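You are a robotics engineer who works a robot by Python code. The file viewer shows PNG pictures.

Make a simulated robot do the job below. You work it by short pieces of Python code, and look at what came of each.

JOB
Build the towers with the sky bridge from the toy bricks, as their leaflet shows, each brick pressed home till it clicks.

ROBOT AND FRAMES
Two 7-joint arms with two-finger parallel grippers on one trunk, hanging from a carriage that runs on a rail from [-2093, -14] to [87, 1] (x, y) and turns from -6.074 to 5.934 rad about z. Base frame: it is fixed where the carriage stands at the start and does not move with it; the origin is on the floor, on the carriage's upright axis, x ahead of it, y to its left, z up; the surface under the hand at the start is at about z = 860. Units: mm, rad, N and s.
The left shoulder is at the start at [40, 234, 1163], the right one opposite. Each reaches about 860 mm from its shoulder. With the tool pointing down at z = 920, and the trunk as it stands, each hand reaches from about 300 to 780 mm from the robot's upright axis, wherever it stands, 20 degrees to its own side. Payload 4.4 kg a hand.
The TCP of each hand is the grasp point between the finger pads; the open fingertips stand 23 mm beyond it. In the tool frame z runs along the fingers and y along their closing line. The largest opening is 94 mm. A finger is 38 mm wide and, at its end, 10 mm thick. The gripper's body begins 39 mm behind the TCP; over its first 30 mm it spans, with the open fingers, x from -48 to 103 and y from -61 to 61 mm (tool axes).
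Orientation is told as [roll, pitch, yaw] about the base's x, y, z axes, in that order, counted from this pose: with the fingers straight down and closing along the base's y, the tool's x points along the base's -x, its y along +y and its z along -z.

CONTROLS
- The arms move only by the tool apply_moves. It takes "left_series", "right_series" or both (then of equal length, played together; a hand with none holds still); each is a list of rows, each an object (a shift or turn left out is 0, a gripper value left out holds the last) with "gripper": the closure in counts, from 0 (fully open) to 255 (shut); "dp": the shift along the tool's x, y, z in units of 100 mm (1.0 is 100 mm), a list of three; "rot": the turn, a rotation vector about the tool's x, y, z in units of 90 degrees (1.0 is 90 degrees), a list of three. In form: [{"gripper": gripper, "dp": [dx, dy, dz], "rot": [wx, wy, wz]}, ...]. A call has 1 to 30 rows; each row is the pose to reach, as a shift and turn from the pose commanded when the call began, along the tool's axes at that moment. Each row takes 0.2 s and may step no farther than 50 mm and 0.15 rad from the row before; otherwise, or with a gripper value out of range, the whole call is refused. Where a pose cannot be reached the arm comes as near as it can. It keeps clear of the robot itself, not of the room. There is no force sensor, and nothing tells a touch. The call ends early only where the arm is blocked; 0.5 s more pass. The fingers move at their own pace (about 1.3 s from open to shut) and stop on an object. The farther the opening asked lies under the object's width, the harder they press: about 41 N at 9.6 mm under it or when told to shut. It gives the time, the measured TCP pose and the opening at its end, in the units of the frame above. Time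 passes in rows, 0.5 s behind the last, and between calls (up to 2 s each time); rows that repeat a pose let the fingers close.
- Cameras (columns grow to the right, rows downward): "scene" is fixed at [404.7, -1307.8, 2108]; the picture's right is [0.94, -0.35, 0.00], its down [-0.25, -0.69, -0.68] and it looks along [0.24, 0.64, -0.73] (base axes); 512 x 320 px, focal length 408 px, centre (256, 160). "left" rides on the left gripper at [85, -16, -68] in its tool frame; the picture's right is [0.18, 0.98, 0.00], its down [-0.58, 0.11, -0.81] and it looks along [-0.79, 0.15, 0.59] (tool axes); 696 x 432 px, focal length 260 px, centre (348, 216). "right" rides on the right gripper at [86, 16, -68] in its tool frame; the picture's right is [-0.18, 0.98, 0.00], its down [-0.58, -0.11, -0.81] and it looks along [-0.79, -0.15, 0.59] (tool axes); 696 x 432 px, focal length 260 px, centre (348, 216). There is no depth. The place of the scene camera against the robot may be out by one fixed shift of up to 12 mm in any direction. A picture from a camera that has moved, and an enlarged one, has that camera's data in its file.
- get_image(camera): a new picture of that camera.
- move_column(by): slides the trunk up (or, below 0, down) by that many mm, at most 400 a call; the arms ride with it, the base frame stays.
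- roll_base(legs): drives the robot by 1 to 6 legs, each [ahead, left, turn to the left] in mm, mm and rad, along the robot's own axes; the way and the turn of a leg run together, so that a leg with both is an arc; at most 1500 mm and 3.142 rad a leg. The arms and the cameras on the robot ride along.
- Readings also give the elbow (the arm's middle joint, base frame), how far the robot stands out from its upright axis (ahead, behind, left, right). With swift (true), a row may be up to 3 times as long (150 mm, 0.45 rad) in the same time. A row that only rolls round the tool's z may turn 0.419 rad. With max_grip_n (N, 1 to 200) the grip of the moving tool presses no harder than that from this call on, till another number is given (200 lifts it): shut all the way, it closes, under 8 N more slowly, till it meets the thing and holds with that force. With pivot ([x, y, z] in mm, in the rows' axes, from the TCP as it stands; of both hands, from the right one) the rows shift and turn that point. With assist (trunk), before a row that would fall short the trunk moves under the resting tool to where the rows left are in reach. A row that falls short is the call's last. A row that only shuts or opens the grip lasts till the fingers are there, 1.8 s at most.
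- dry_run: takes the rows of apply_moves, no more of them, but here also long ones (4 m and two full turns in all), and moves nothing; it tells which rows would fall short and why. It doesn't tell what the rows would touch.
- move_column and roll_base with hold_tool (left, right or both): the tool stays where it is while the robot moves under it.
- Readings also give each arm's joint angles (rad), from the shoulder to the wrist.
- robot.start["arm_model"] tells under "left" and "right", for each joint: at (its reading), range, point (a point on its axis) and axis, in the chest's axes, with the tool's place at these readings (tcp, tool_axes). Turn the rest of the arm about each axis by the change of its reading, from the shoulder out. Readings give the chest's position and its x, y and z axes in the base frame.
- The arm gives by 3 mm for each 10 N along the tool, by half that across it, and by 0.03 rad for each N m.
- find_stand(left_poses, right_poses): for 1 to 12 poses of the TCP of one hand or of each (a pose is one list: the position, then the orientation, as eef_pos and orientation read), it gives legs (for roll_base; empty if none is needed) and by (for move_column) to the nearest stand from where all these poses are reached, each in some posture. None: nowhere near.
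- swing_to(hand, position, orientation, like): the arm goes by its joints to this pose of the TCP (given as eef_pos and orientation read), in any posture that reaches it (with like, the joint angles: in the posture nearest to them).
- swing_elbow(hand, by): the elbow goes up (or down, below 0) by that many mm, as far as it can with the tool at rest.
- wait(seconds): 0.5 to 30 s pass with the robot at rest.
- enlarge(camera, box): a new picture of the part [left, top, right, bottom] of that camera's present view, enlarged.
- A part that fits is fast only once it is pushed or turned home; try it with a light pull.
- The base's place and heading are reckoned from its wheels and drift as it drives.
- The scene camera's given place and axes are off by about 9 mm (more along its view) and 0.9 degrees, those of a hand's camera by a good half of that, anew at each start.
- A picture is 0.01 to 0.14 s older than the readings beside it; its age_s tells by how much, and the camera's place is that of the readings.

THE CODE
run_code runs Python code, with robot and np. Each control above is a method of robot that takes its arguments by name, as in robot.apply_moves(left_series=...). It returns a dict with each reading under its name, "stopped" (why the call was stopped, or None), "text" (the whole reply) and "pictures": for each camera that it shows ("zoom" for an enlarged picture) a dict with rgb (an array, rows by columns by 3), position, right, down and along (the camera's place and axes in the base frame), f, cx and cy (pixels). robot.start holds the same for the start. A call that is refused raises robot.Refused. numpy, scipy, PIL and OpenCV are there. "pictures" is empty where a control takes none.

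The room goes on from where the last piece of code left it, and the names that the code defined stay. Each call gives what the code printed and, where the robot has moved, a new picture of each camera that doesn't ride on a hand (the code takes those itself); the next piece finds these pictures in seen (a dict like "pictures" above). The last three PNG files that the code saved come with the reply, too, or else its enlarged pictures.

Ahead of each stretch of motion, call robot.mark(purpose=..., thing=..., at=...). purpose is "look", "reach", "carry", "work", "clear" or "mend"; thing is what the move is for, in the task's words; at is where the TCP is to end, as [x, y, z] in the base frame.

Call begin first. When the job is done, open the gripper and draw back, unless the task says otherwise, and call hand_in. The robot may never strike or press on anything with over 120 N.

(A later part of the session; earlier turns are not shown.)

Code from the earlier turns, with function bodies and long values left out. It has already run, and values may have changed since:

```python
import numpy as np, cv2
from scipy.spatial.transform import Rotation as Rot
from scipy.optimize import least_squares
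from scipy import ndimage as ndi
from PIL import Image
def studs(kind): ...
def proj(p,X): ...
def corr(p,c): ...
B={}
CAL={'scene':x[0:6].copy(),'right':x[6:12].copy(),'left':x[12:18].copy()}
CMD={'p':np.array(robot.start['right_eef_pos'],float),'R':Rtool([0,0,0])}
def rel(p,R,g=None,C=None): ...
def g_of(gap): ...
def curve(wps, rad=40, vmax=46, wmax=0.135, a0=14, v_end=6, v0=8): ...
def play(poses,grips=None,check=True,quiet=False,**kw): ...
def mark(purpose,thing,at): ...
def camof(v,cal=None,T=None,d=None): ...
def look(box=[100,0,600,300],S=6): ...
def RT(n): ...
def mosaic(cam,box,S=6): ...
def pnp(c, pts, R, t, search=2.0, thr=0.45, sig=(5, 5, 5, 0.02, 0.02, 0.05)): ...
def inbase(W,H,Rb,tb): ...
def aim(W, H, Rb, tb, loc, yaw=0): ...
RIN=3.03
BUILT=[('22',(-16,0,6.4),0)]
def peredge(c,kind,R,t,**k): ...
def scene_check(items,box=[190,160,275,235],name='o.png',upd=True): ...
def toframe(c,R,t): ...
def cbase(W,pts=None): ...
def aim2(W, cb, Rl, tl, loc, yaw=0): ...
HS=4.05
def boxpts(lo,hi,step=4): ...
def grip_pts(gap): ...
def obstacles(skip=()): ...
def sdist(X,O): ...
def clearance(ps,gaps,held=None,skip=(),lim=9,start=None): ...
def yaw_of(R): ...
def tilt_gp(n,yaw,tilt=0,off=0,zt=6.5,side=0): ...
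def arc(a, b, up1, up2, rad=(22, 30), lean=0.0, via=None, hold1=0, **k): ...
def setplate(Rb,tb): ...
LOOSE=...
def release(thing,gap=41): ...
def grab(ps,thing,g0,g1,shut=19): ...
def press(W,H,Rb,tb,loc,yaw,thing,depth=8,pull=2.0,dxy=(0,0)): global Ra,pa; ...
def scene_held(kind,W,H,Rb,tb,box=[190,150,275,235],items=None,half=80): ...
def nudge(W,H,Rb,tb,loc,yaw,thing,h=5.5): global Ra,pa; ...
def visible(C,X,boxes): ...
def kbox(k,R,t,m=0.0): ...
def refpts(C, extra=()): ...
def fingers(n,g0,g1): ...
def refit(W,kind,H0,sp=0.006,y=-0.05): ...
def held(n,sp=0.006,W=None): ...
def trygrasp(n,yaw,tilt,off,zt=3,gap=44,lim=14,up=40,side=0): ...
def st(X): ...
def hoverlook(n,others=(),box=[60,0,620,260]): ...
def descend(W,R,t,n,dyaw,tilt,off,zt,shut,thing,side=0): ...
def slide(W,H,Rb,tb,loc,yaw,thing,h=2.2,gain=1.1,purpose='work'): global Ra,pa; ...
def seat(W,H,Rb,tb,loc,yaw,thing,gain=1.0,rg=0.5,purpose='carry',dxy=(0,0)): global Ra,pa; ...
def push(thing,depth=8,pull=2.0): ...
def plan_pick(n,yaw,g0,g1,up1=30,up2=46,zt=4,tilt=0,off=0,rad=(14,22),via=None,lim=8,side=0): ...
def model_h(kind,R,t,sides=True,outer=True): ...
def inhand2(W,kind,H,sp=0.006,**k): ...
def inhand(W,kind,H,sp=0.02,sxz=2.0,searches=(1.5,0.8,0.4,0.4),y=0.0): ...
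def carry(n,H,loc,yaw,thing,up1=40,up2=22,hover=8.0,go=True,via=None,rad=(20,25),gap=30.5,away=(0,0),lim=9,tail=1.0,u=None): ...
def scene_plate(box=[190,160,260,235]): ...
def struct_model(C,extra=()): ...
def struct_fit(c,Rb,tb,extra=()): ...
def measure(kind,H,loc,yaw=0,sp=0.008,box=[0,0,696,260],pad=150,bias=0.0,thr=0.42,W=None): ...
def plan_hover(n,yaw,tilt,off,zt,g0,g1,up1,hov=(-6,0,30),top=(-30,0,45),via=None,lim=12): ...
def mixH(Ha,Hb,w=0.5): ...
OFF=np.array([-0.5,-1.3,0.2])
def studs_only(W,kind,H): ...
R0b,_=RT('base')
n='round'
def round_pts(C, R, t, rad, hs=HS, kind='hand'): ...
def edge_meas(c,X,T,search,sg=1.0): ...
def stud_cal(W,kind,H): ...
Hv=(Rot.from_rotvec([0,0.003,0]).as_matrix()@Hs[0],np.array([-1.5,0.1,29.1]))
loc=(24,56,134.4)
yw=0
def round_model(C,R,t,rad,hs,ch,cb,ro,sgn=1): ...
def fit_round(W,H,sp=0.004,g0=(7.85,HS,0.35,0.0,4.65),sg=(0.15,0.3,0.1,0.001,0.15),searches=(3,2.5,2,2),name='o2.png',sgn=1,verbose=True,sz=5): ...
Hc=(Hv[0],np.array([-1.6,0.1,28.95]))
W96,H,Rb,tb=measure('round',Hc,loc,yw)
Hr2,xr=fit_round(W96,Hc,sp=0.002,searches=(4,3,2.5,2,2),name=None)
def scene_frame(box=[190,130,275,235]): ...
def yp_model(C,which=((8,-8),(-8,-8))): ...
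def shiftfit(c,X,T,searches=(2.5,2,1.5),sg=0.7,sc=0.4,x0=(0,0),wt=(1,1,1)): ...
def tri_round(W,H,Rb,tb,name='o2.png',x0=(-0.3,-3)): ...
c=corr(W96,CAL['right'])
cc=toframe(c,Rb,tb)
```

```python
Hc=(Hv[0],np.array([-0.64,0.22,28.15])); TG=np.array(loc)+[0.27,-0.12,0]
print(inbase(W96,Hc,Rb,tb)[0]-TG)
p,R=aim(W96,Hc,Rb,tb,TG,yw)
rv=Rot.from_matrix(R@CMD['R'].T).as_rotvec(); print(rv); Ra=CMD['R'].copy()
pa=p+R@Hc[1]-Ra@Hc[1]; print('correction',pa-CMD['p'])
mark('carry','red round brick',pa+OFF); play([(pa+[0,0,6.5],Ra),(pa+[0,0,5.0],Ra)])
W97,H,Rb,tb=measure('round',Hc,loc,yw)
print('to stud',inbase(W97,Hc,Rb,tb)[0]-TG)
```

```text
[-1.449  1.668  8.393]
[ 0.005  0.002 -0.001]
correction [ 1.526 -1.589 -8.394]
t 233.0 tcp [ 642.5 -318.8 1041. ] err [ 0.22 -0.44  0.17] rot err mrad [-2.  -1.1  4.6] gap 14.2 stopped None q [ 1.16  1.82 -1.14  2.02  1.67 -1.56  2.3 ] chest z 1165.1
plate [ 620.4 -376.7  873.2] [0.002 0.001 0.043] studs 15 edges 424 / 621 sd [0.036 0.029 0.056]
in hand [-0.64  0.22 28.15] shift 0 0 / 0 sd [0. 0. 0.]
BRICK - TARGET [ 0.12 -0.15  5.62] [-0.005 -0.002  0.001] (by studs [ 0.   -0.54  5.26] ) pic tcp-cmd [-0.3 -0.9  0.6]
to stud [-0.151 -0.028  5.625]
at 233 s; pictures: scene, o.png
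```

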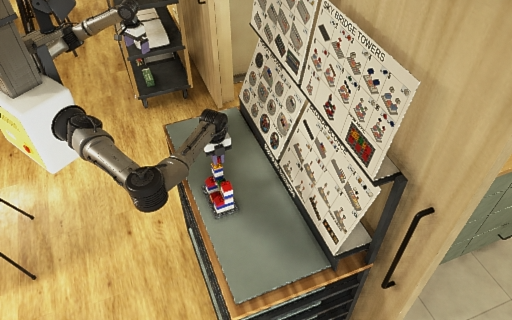

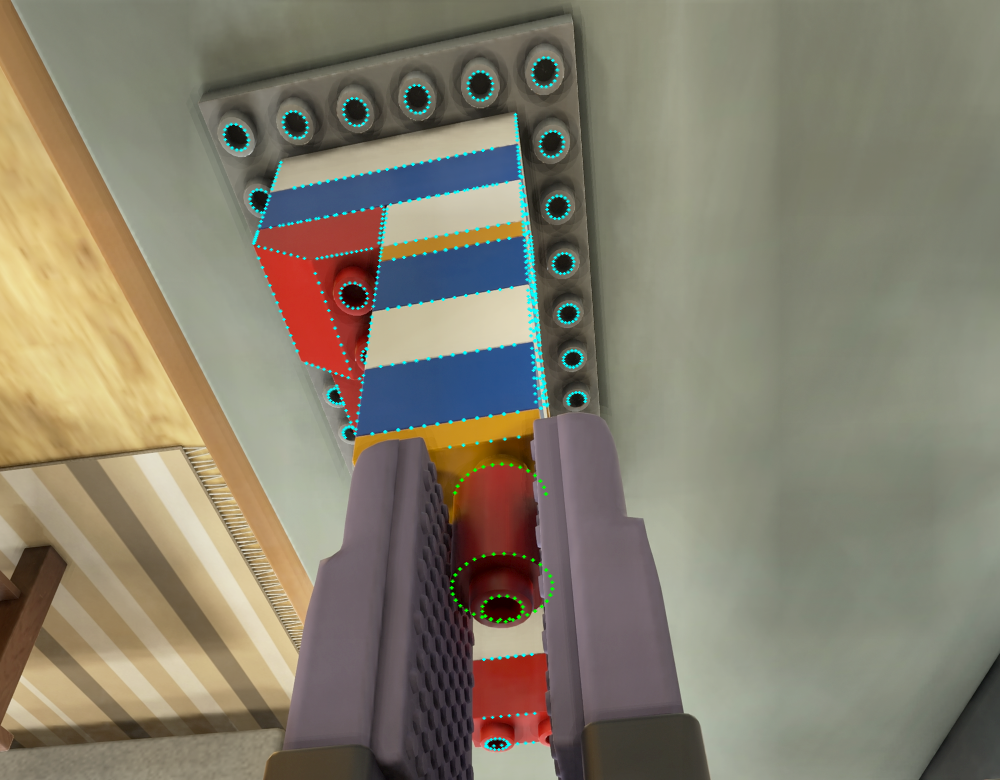

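```python
pa=pa+R0b@np.array([0.1,0.0,0])+[0,0,-0.5]
mark('carry','red round brick',pa+OFF); play([(pa+[0,0,3.9],Ra),(pa+[0,0,2.2],Ra)])
W98,H,Rb,tb=measure('round',Hc,loc,yw)
print('to stud',inbase(W98,Hc,Rb,tb)[0]-TG)
Hr3,xr=fit_round(W98,Hc,sp=0.003,g0=(7.78,HS,0.35,0.35,4.58),sg=(0.03,0.1,0.1,0.001,0.05),searches=(4,3,2.5,2,2),name=None)
d=tri_round(W98,Hc,Rb,tb,x0=(0,-1))
```

```text
t 233.7 tcp [ 642.6 -319.2 1038.4] err [ 0.22 -0.84  0.87] rot err mrad [-2.  -0.1  6.6] gap 14.2 stopped None q [ 1.16  1.82 -1.15  2.02  1.67 -1.55  2.29] chest z 1165.2
plate [ 620.4 -378.2  872. ] [0.003 0.003 0.044] studs 14 edges 408 / 599 sd [0.038 0.029 0.051]
in hand [-0.64  0.22 28.15] shift 0 0 / 0 sd [0. 0. 0.]
BRICK - TARGET [ 0.34 -0.25  2.52] [-0.004 -0.004  0.001] (by studs [ 0.33 -0.54  2.06] ) pic tcp-cmd [ 0.1 -2.7 -0.4]
to stud [ 0.065 -0.128  2.522]
round [-0.486  0.253 28.061 -0.009  0.004  7.767  4.014  0.341  0.35   4.572] cost 31.3 inl 123 / 137 {0: -0.06, 1: 0.01, 2: 0.03, 3: -0.0, 5: -0.22, 7: 0.05}
plate rings shift [ 1.4  -1.14] 20 48
tower edges shift [ 0.68 -1.01] 111 115
bottom shift [ 0.06 -0.82] 30 30
top shift [-0.07 -0.87] 25 25
bottom along ray, x: [-0.06 -0.84] -> brick-target [ 0.34 -0.2   2.57]
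bottom along ray, x: [-0.   -0.39] -> brick-target [ 0.34 -0.24  2.53]
top along ray, x: [-0.11 -0.91] -> brick-target [ 0.35 -0.17  2.6 ]
top along ray, x: [-0.05 -0.47] -> brick-target [ 0.34 -0.21  2.56]
at 234 s; pictures: scene, o.png, o2.png
```

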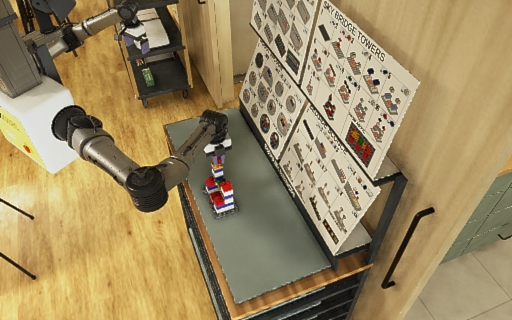

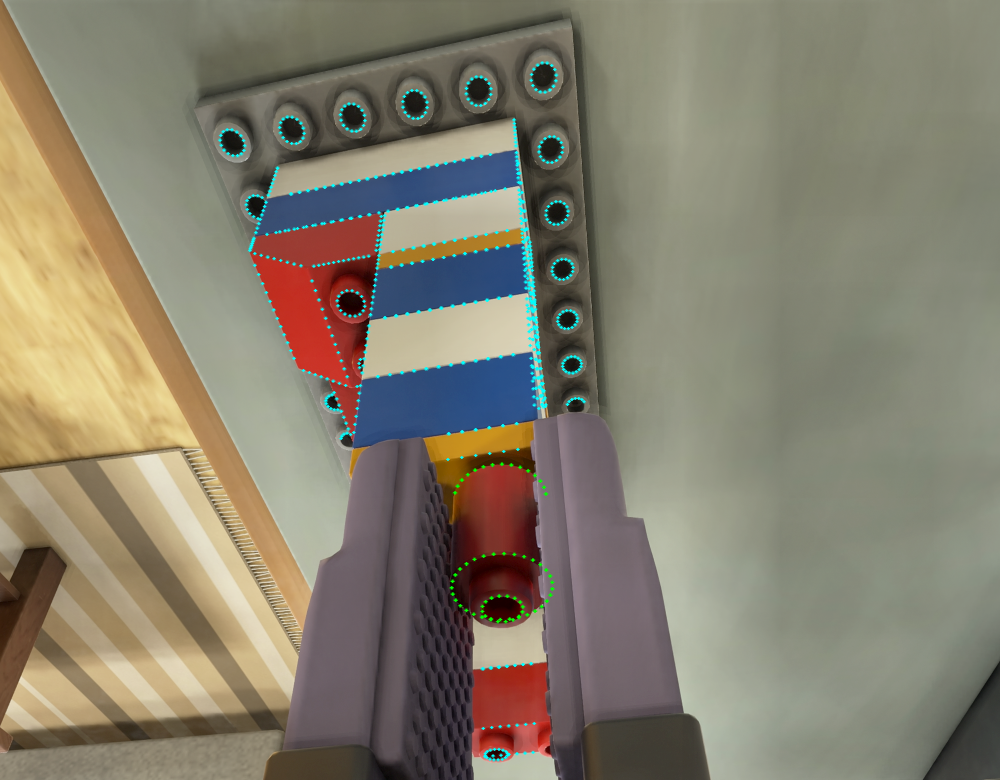

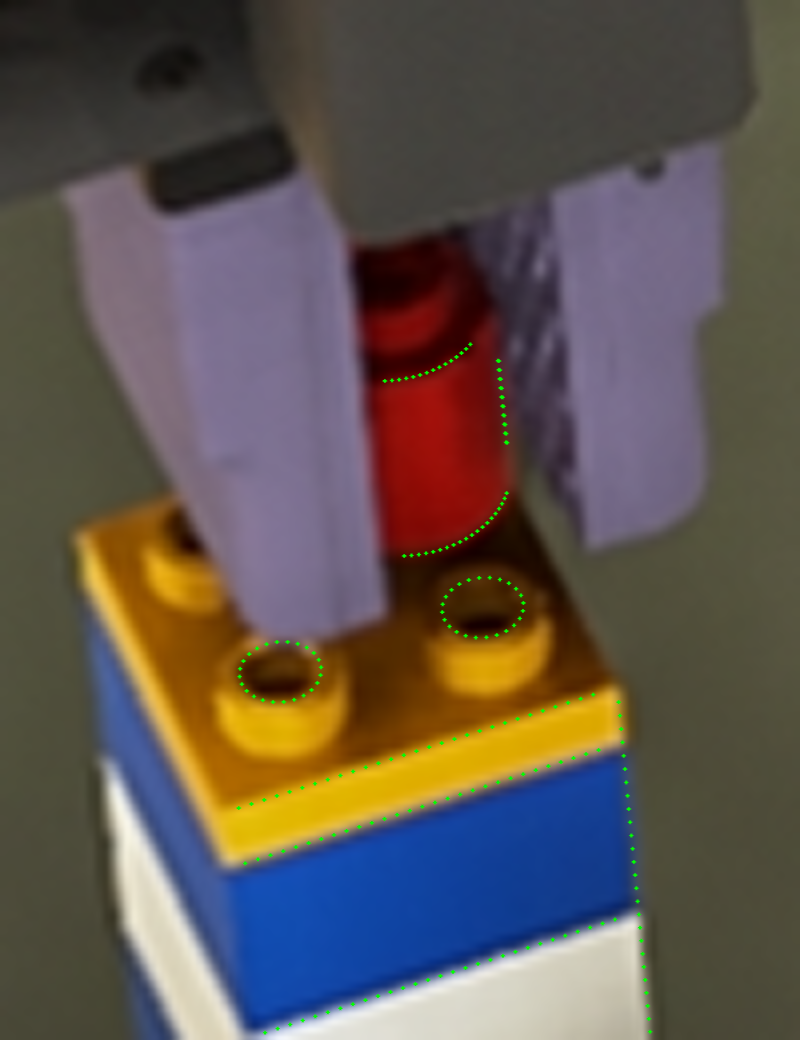

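```python
push('red round brick',depth=7.5,pull=2.2)
W99,H,Rb,tb=measure('round',Hc,loc,yw)
Hr4,xr=fit_round(W99,Hc,sp=0.01,g0=(7.78,HS,0.35,0.35,4.58),sg=(0.03,0.1,0.1,0.001,0.05),searches=(8,4,3,2.5,2,2),name='o2.png')
print('to stud',inbase(W99,Hr4,Rb,tb)[0]-TG,inbase(W99,Hr4,Rb,tb)[1])
```

```text
t 235.3 tcp [ 642.  -320.  1035.7] err [-0.38 -1.64 -1.83] rot err mrad [-3.  -0.1  1.6] gap 14.2 stopped None q [ 1.15  1.82 -1.14  2.02  1.66 -1.55  2.29] chest z 1165.0
plate [ 620.8 -375.6  872.8] [0.012 0.    0.046] studs 14 edges 395 / 598 sd [0.038 0.031 0.057]
in hand [-0.64  0.22 28.15] shift 0 0 / 0 sd [0. 0. 0.]
BRICK - TARGET [ 0.35 -0.31 -0.23] [-0.015 -0.001 -0.002] (by studs [ 0.28 -1.04 -0.4 ] ) pic tcp-cmd [ 0.1 -1.3 -1.8]
round [-0.657  0.095 28.133  0.003  0.005  7.798  4.004  0.34   0.35   4.584] cost 23.1 inl 125 / 137 {0: 0.04, 1: 0.04, 2: -0.34, 3: -0.01, 5: -0.26, 7: -0.05}
to stud [-0.043 -0.21  -0.216] [-0.01   0.002 -0.002]
at 235 s; pictures: scene, o.png, o2.png
```

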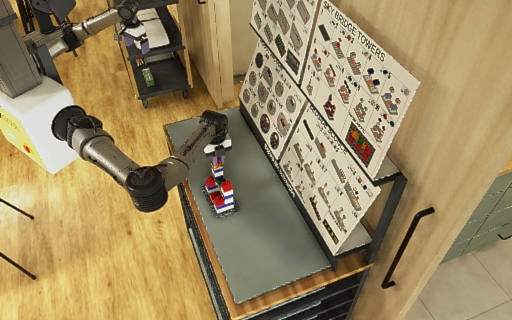

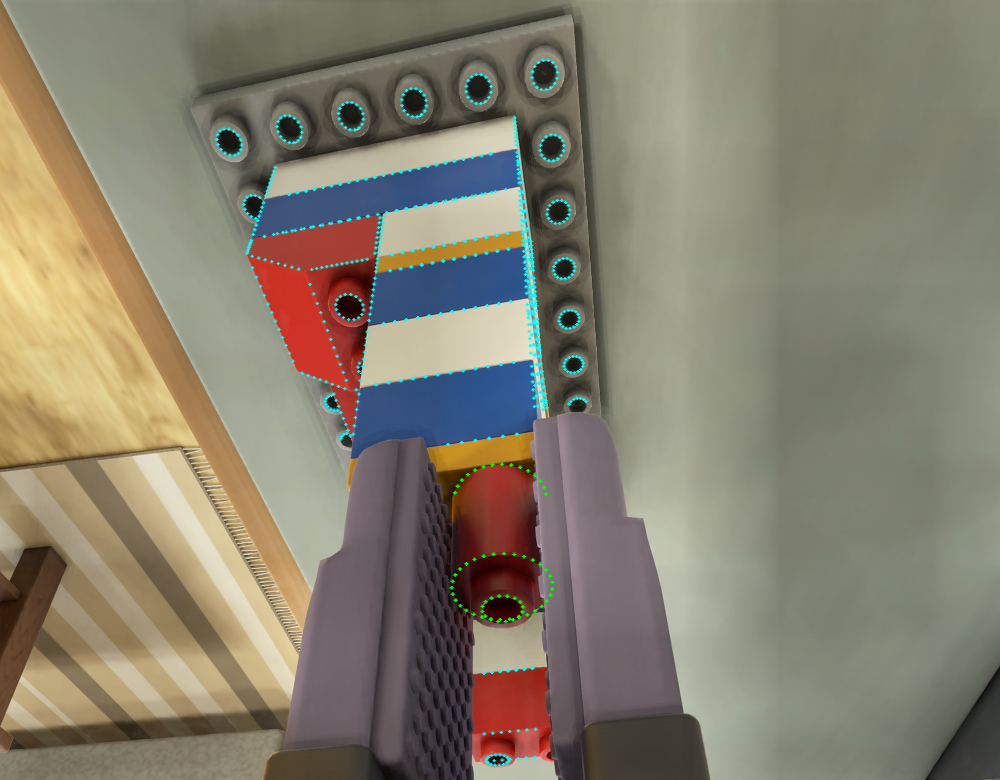

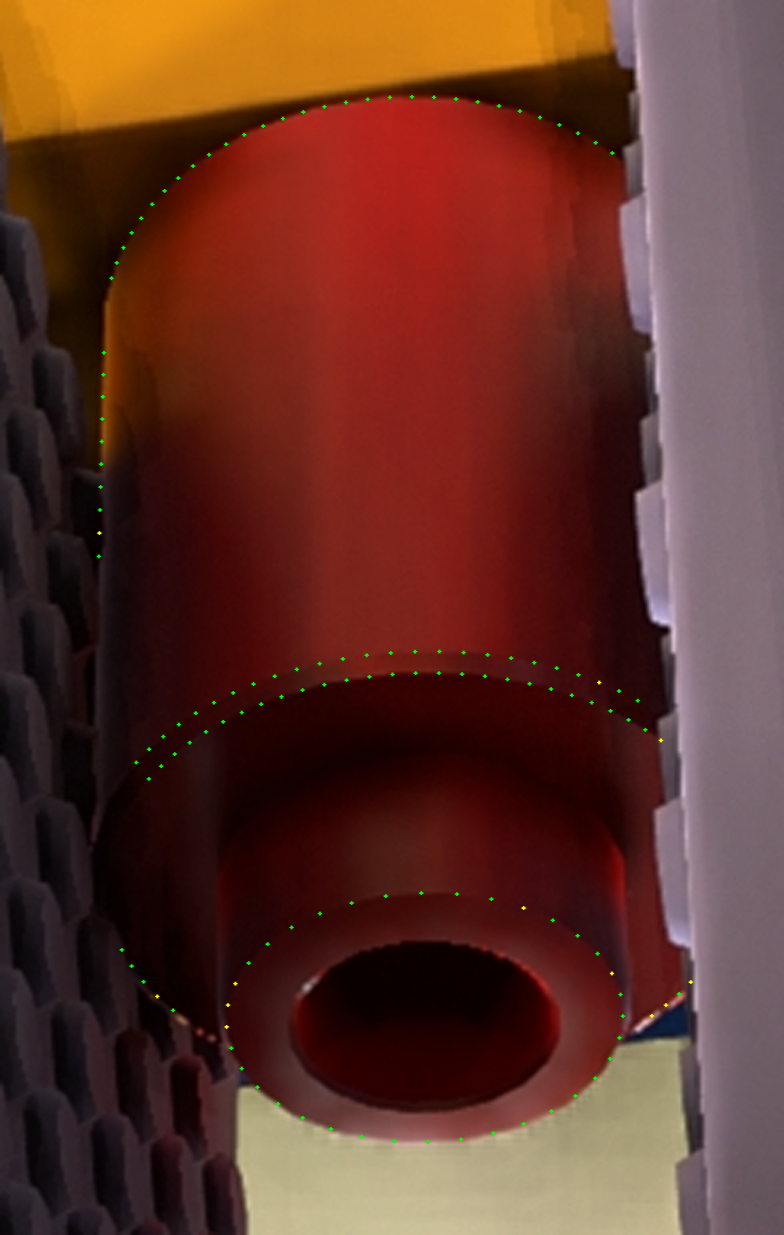

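```python
BUILT.append(('round',loc,0))
pa=CMD['p']-np.array([0,0,1.0]); Ra=CMD['R']
pe=pa+[-75,45,85]
ps=curve([(pa,Ra),(pa+[0,0,48],Ra),(pe,Ra)],rad=22,v_end=8)
clearance(ps,fingers(len(ps),36,60),start=(pa,Ra),lim=14)
print(robot.dry_run(right_series=[rel(*p) for p in ps])['text'])
for p in ps: print(p[0].round(1))
```

```text
rows 6 clearances {('finger', 'built16 studs'): (12.6, 0.3), ('finger', 'built18'): (10.3, 0.3), ('finger', 'built18 studs'): (6.2, 0.3), ('finger', 'built19'): (8.9, 0.3), ('finger', 'built19 studs'): (11.8, 0.3)}
every row is in reach
[ 642.4 -318.4 1048.8]
[ 641.2 -317.6 1071.5]
[ 621.5 -305.8 1094.6]
[ 595.1 -290.  1107.8]
[ 577.1 -279.2 1116.8]
[ 567.4 -273.4 1121.5]
at 235 s; pictures: scene
```

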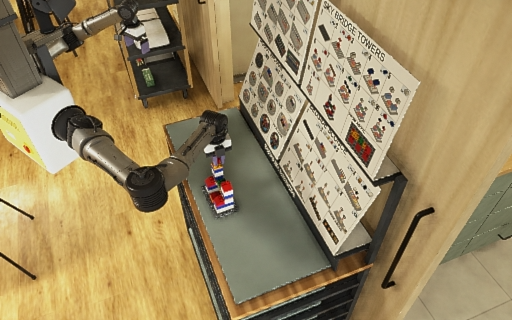

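```python
release('red round brick',gap=34)
mark('clear','red round brick',pe+OFF)
play(ps,[g_of(g) for g in np.linspace(36,80,len(ps))])
cS=scene_check(BUILT[14:],box=[190,130,275,235],name='o2.png')
S=mosaic('scene',[192,145,252,225]); Image.fromarray(cv2.resize(S['rgb'],None,fx=2.6,fy=2.6,interpolation=cv2.INTER_CUBIC)).save('z1.png')
Wf=look([250,0,696,300]); Image.fromarray(cv2.resize(Wf['rgb'],None,fx=0.5,fy=0.5,interpolation=cv2.INTER_AREA)).save('z2.png')
```

```text
t 237.8 tcp [ 568.5 -274.3 1122.4] err [ 1.12 -0.94  0.87] rot err mrad [-0.9 -3.   4.6] gap 79.9 stopped None q [ 1.26  1.85 -0.93  2.25  1.85 -1.78  2.54] chest z 1165.1
plate [ 618.844 -375.656  873.083] 0.0447 17 0.037
22 (16, -48, 89.6) []
22 (16, 48, 89.6) []
22 (16, 48, 108.8) []
slope (16, -48, 108.8) [[0.25, 0.41], [0.31, 0.46]]
p22 (16, 48, 128.0) [[0.59, 0.14], [0.42, 0.13], [0.47, 0.05]]
round (24, 56, 134.4) [[0.34, 0.3]]
at 238 s; pictures: scene, o2.png, z1.png, z2.png
```

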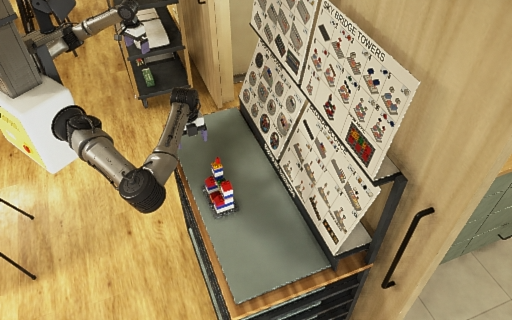

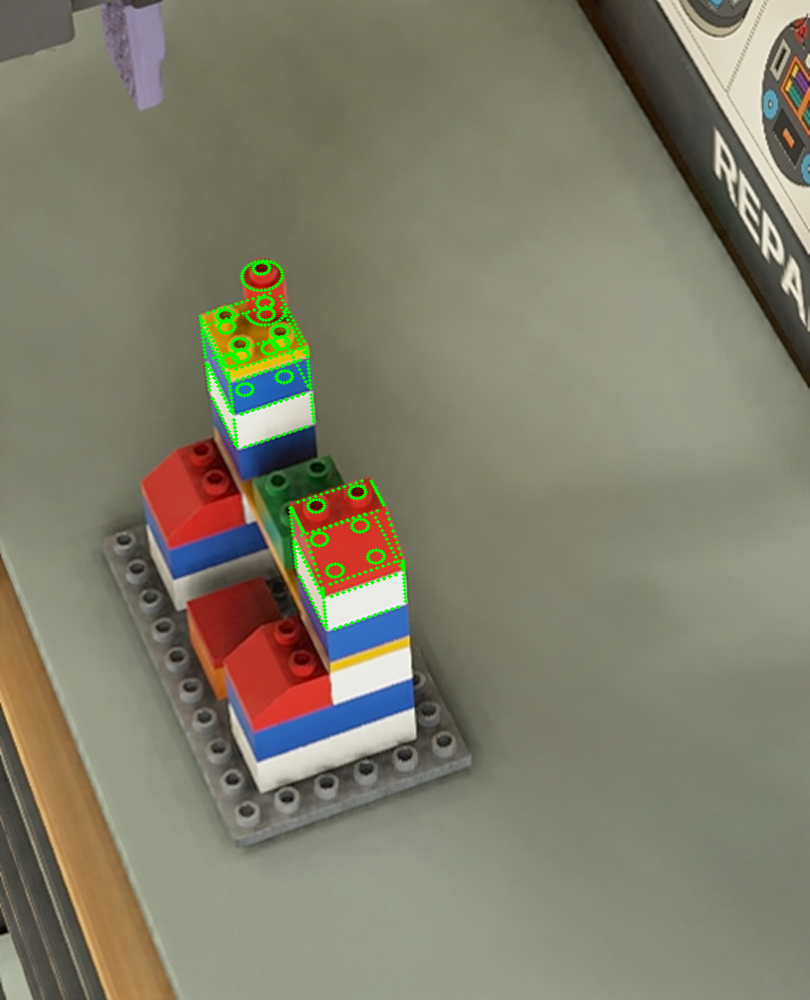

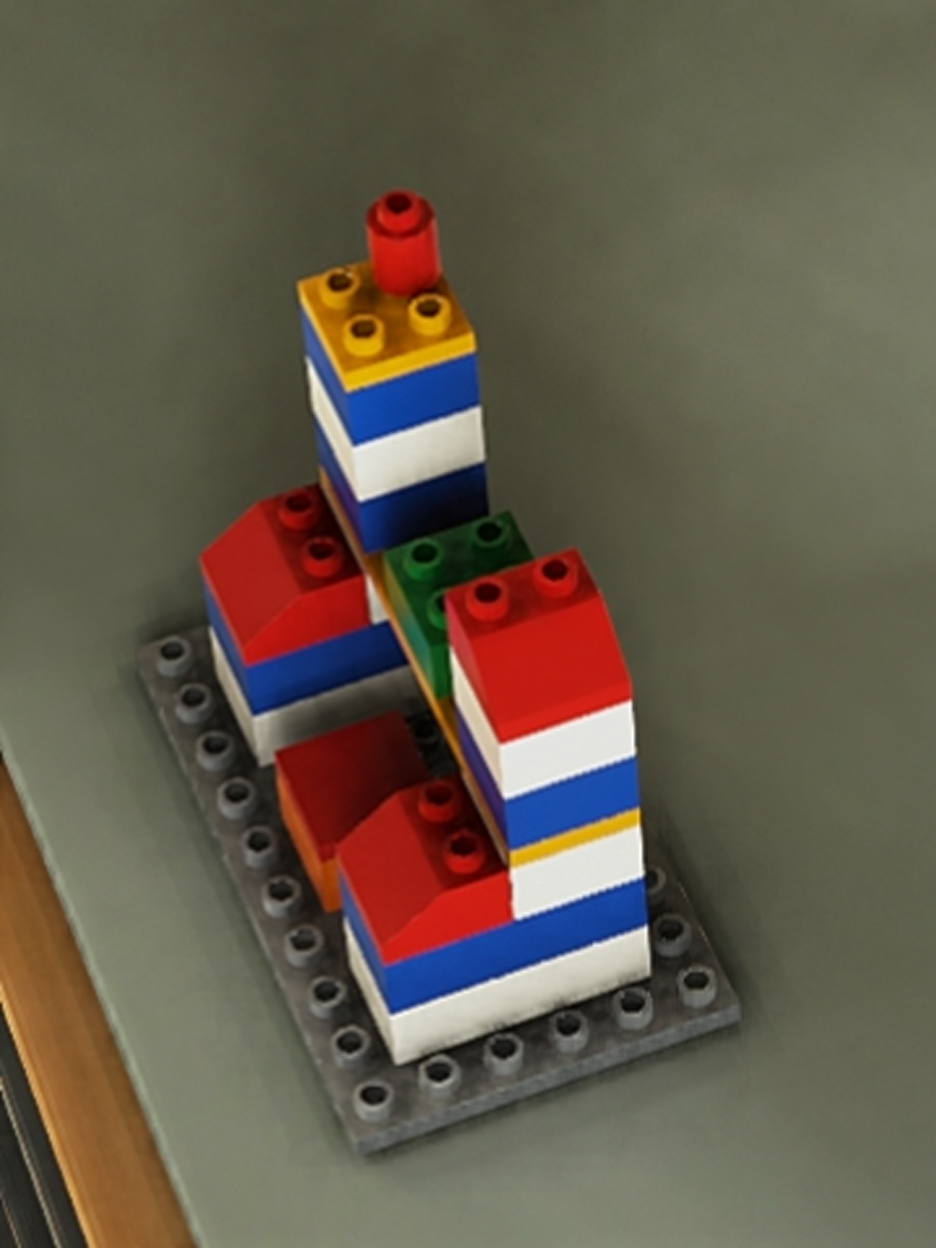

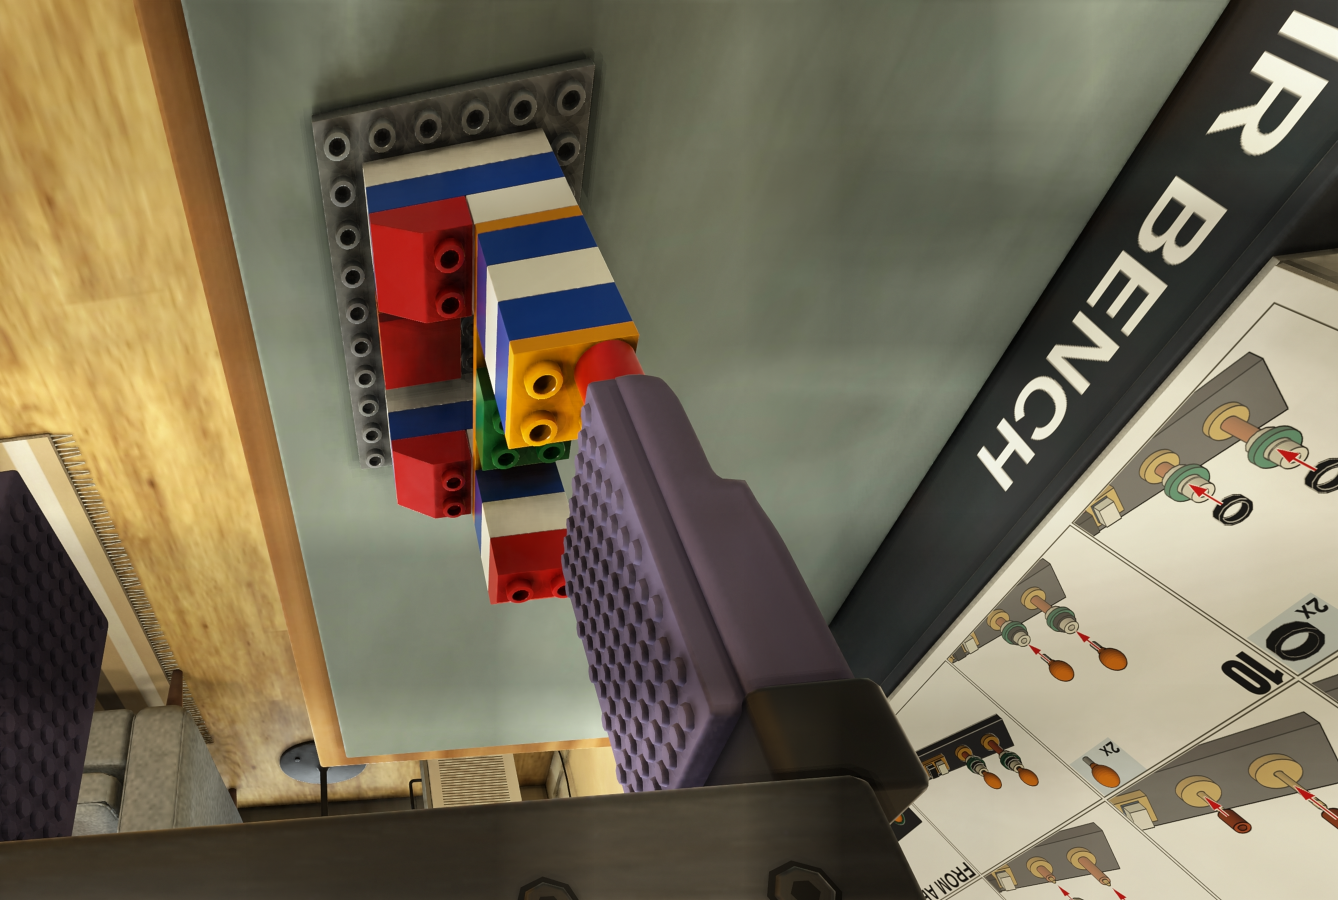

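```python
print(len(BUILT),LOOSE,B['base']['pose'])
for k in ('INIT','BA0','BA'):
    v=globals()[k]
    try: print(k,v['base'])
    except Exception as e: print(k,type(v))
```

```text
20 [] [ 618.844 -375.656    0.045]
INIT ('base', (885, 1170), 0.03)
BA0 <class 'function'>
BA <class 'function'>
at 238 s; pictures: none, as the robot has not moved
```

Request:
hand_in()

```text
Handed in.
```

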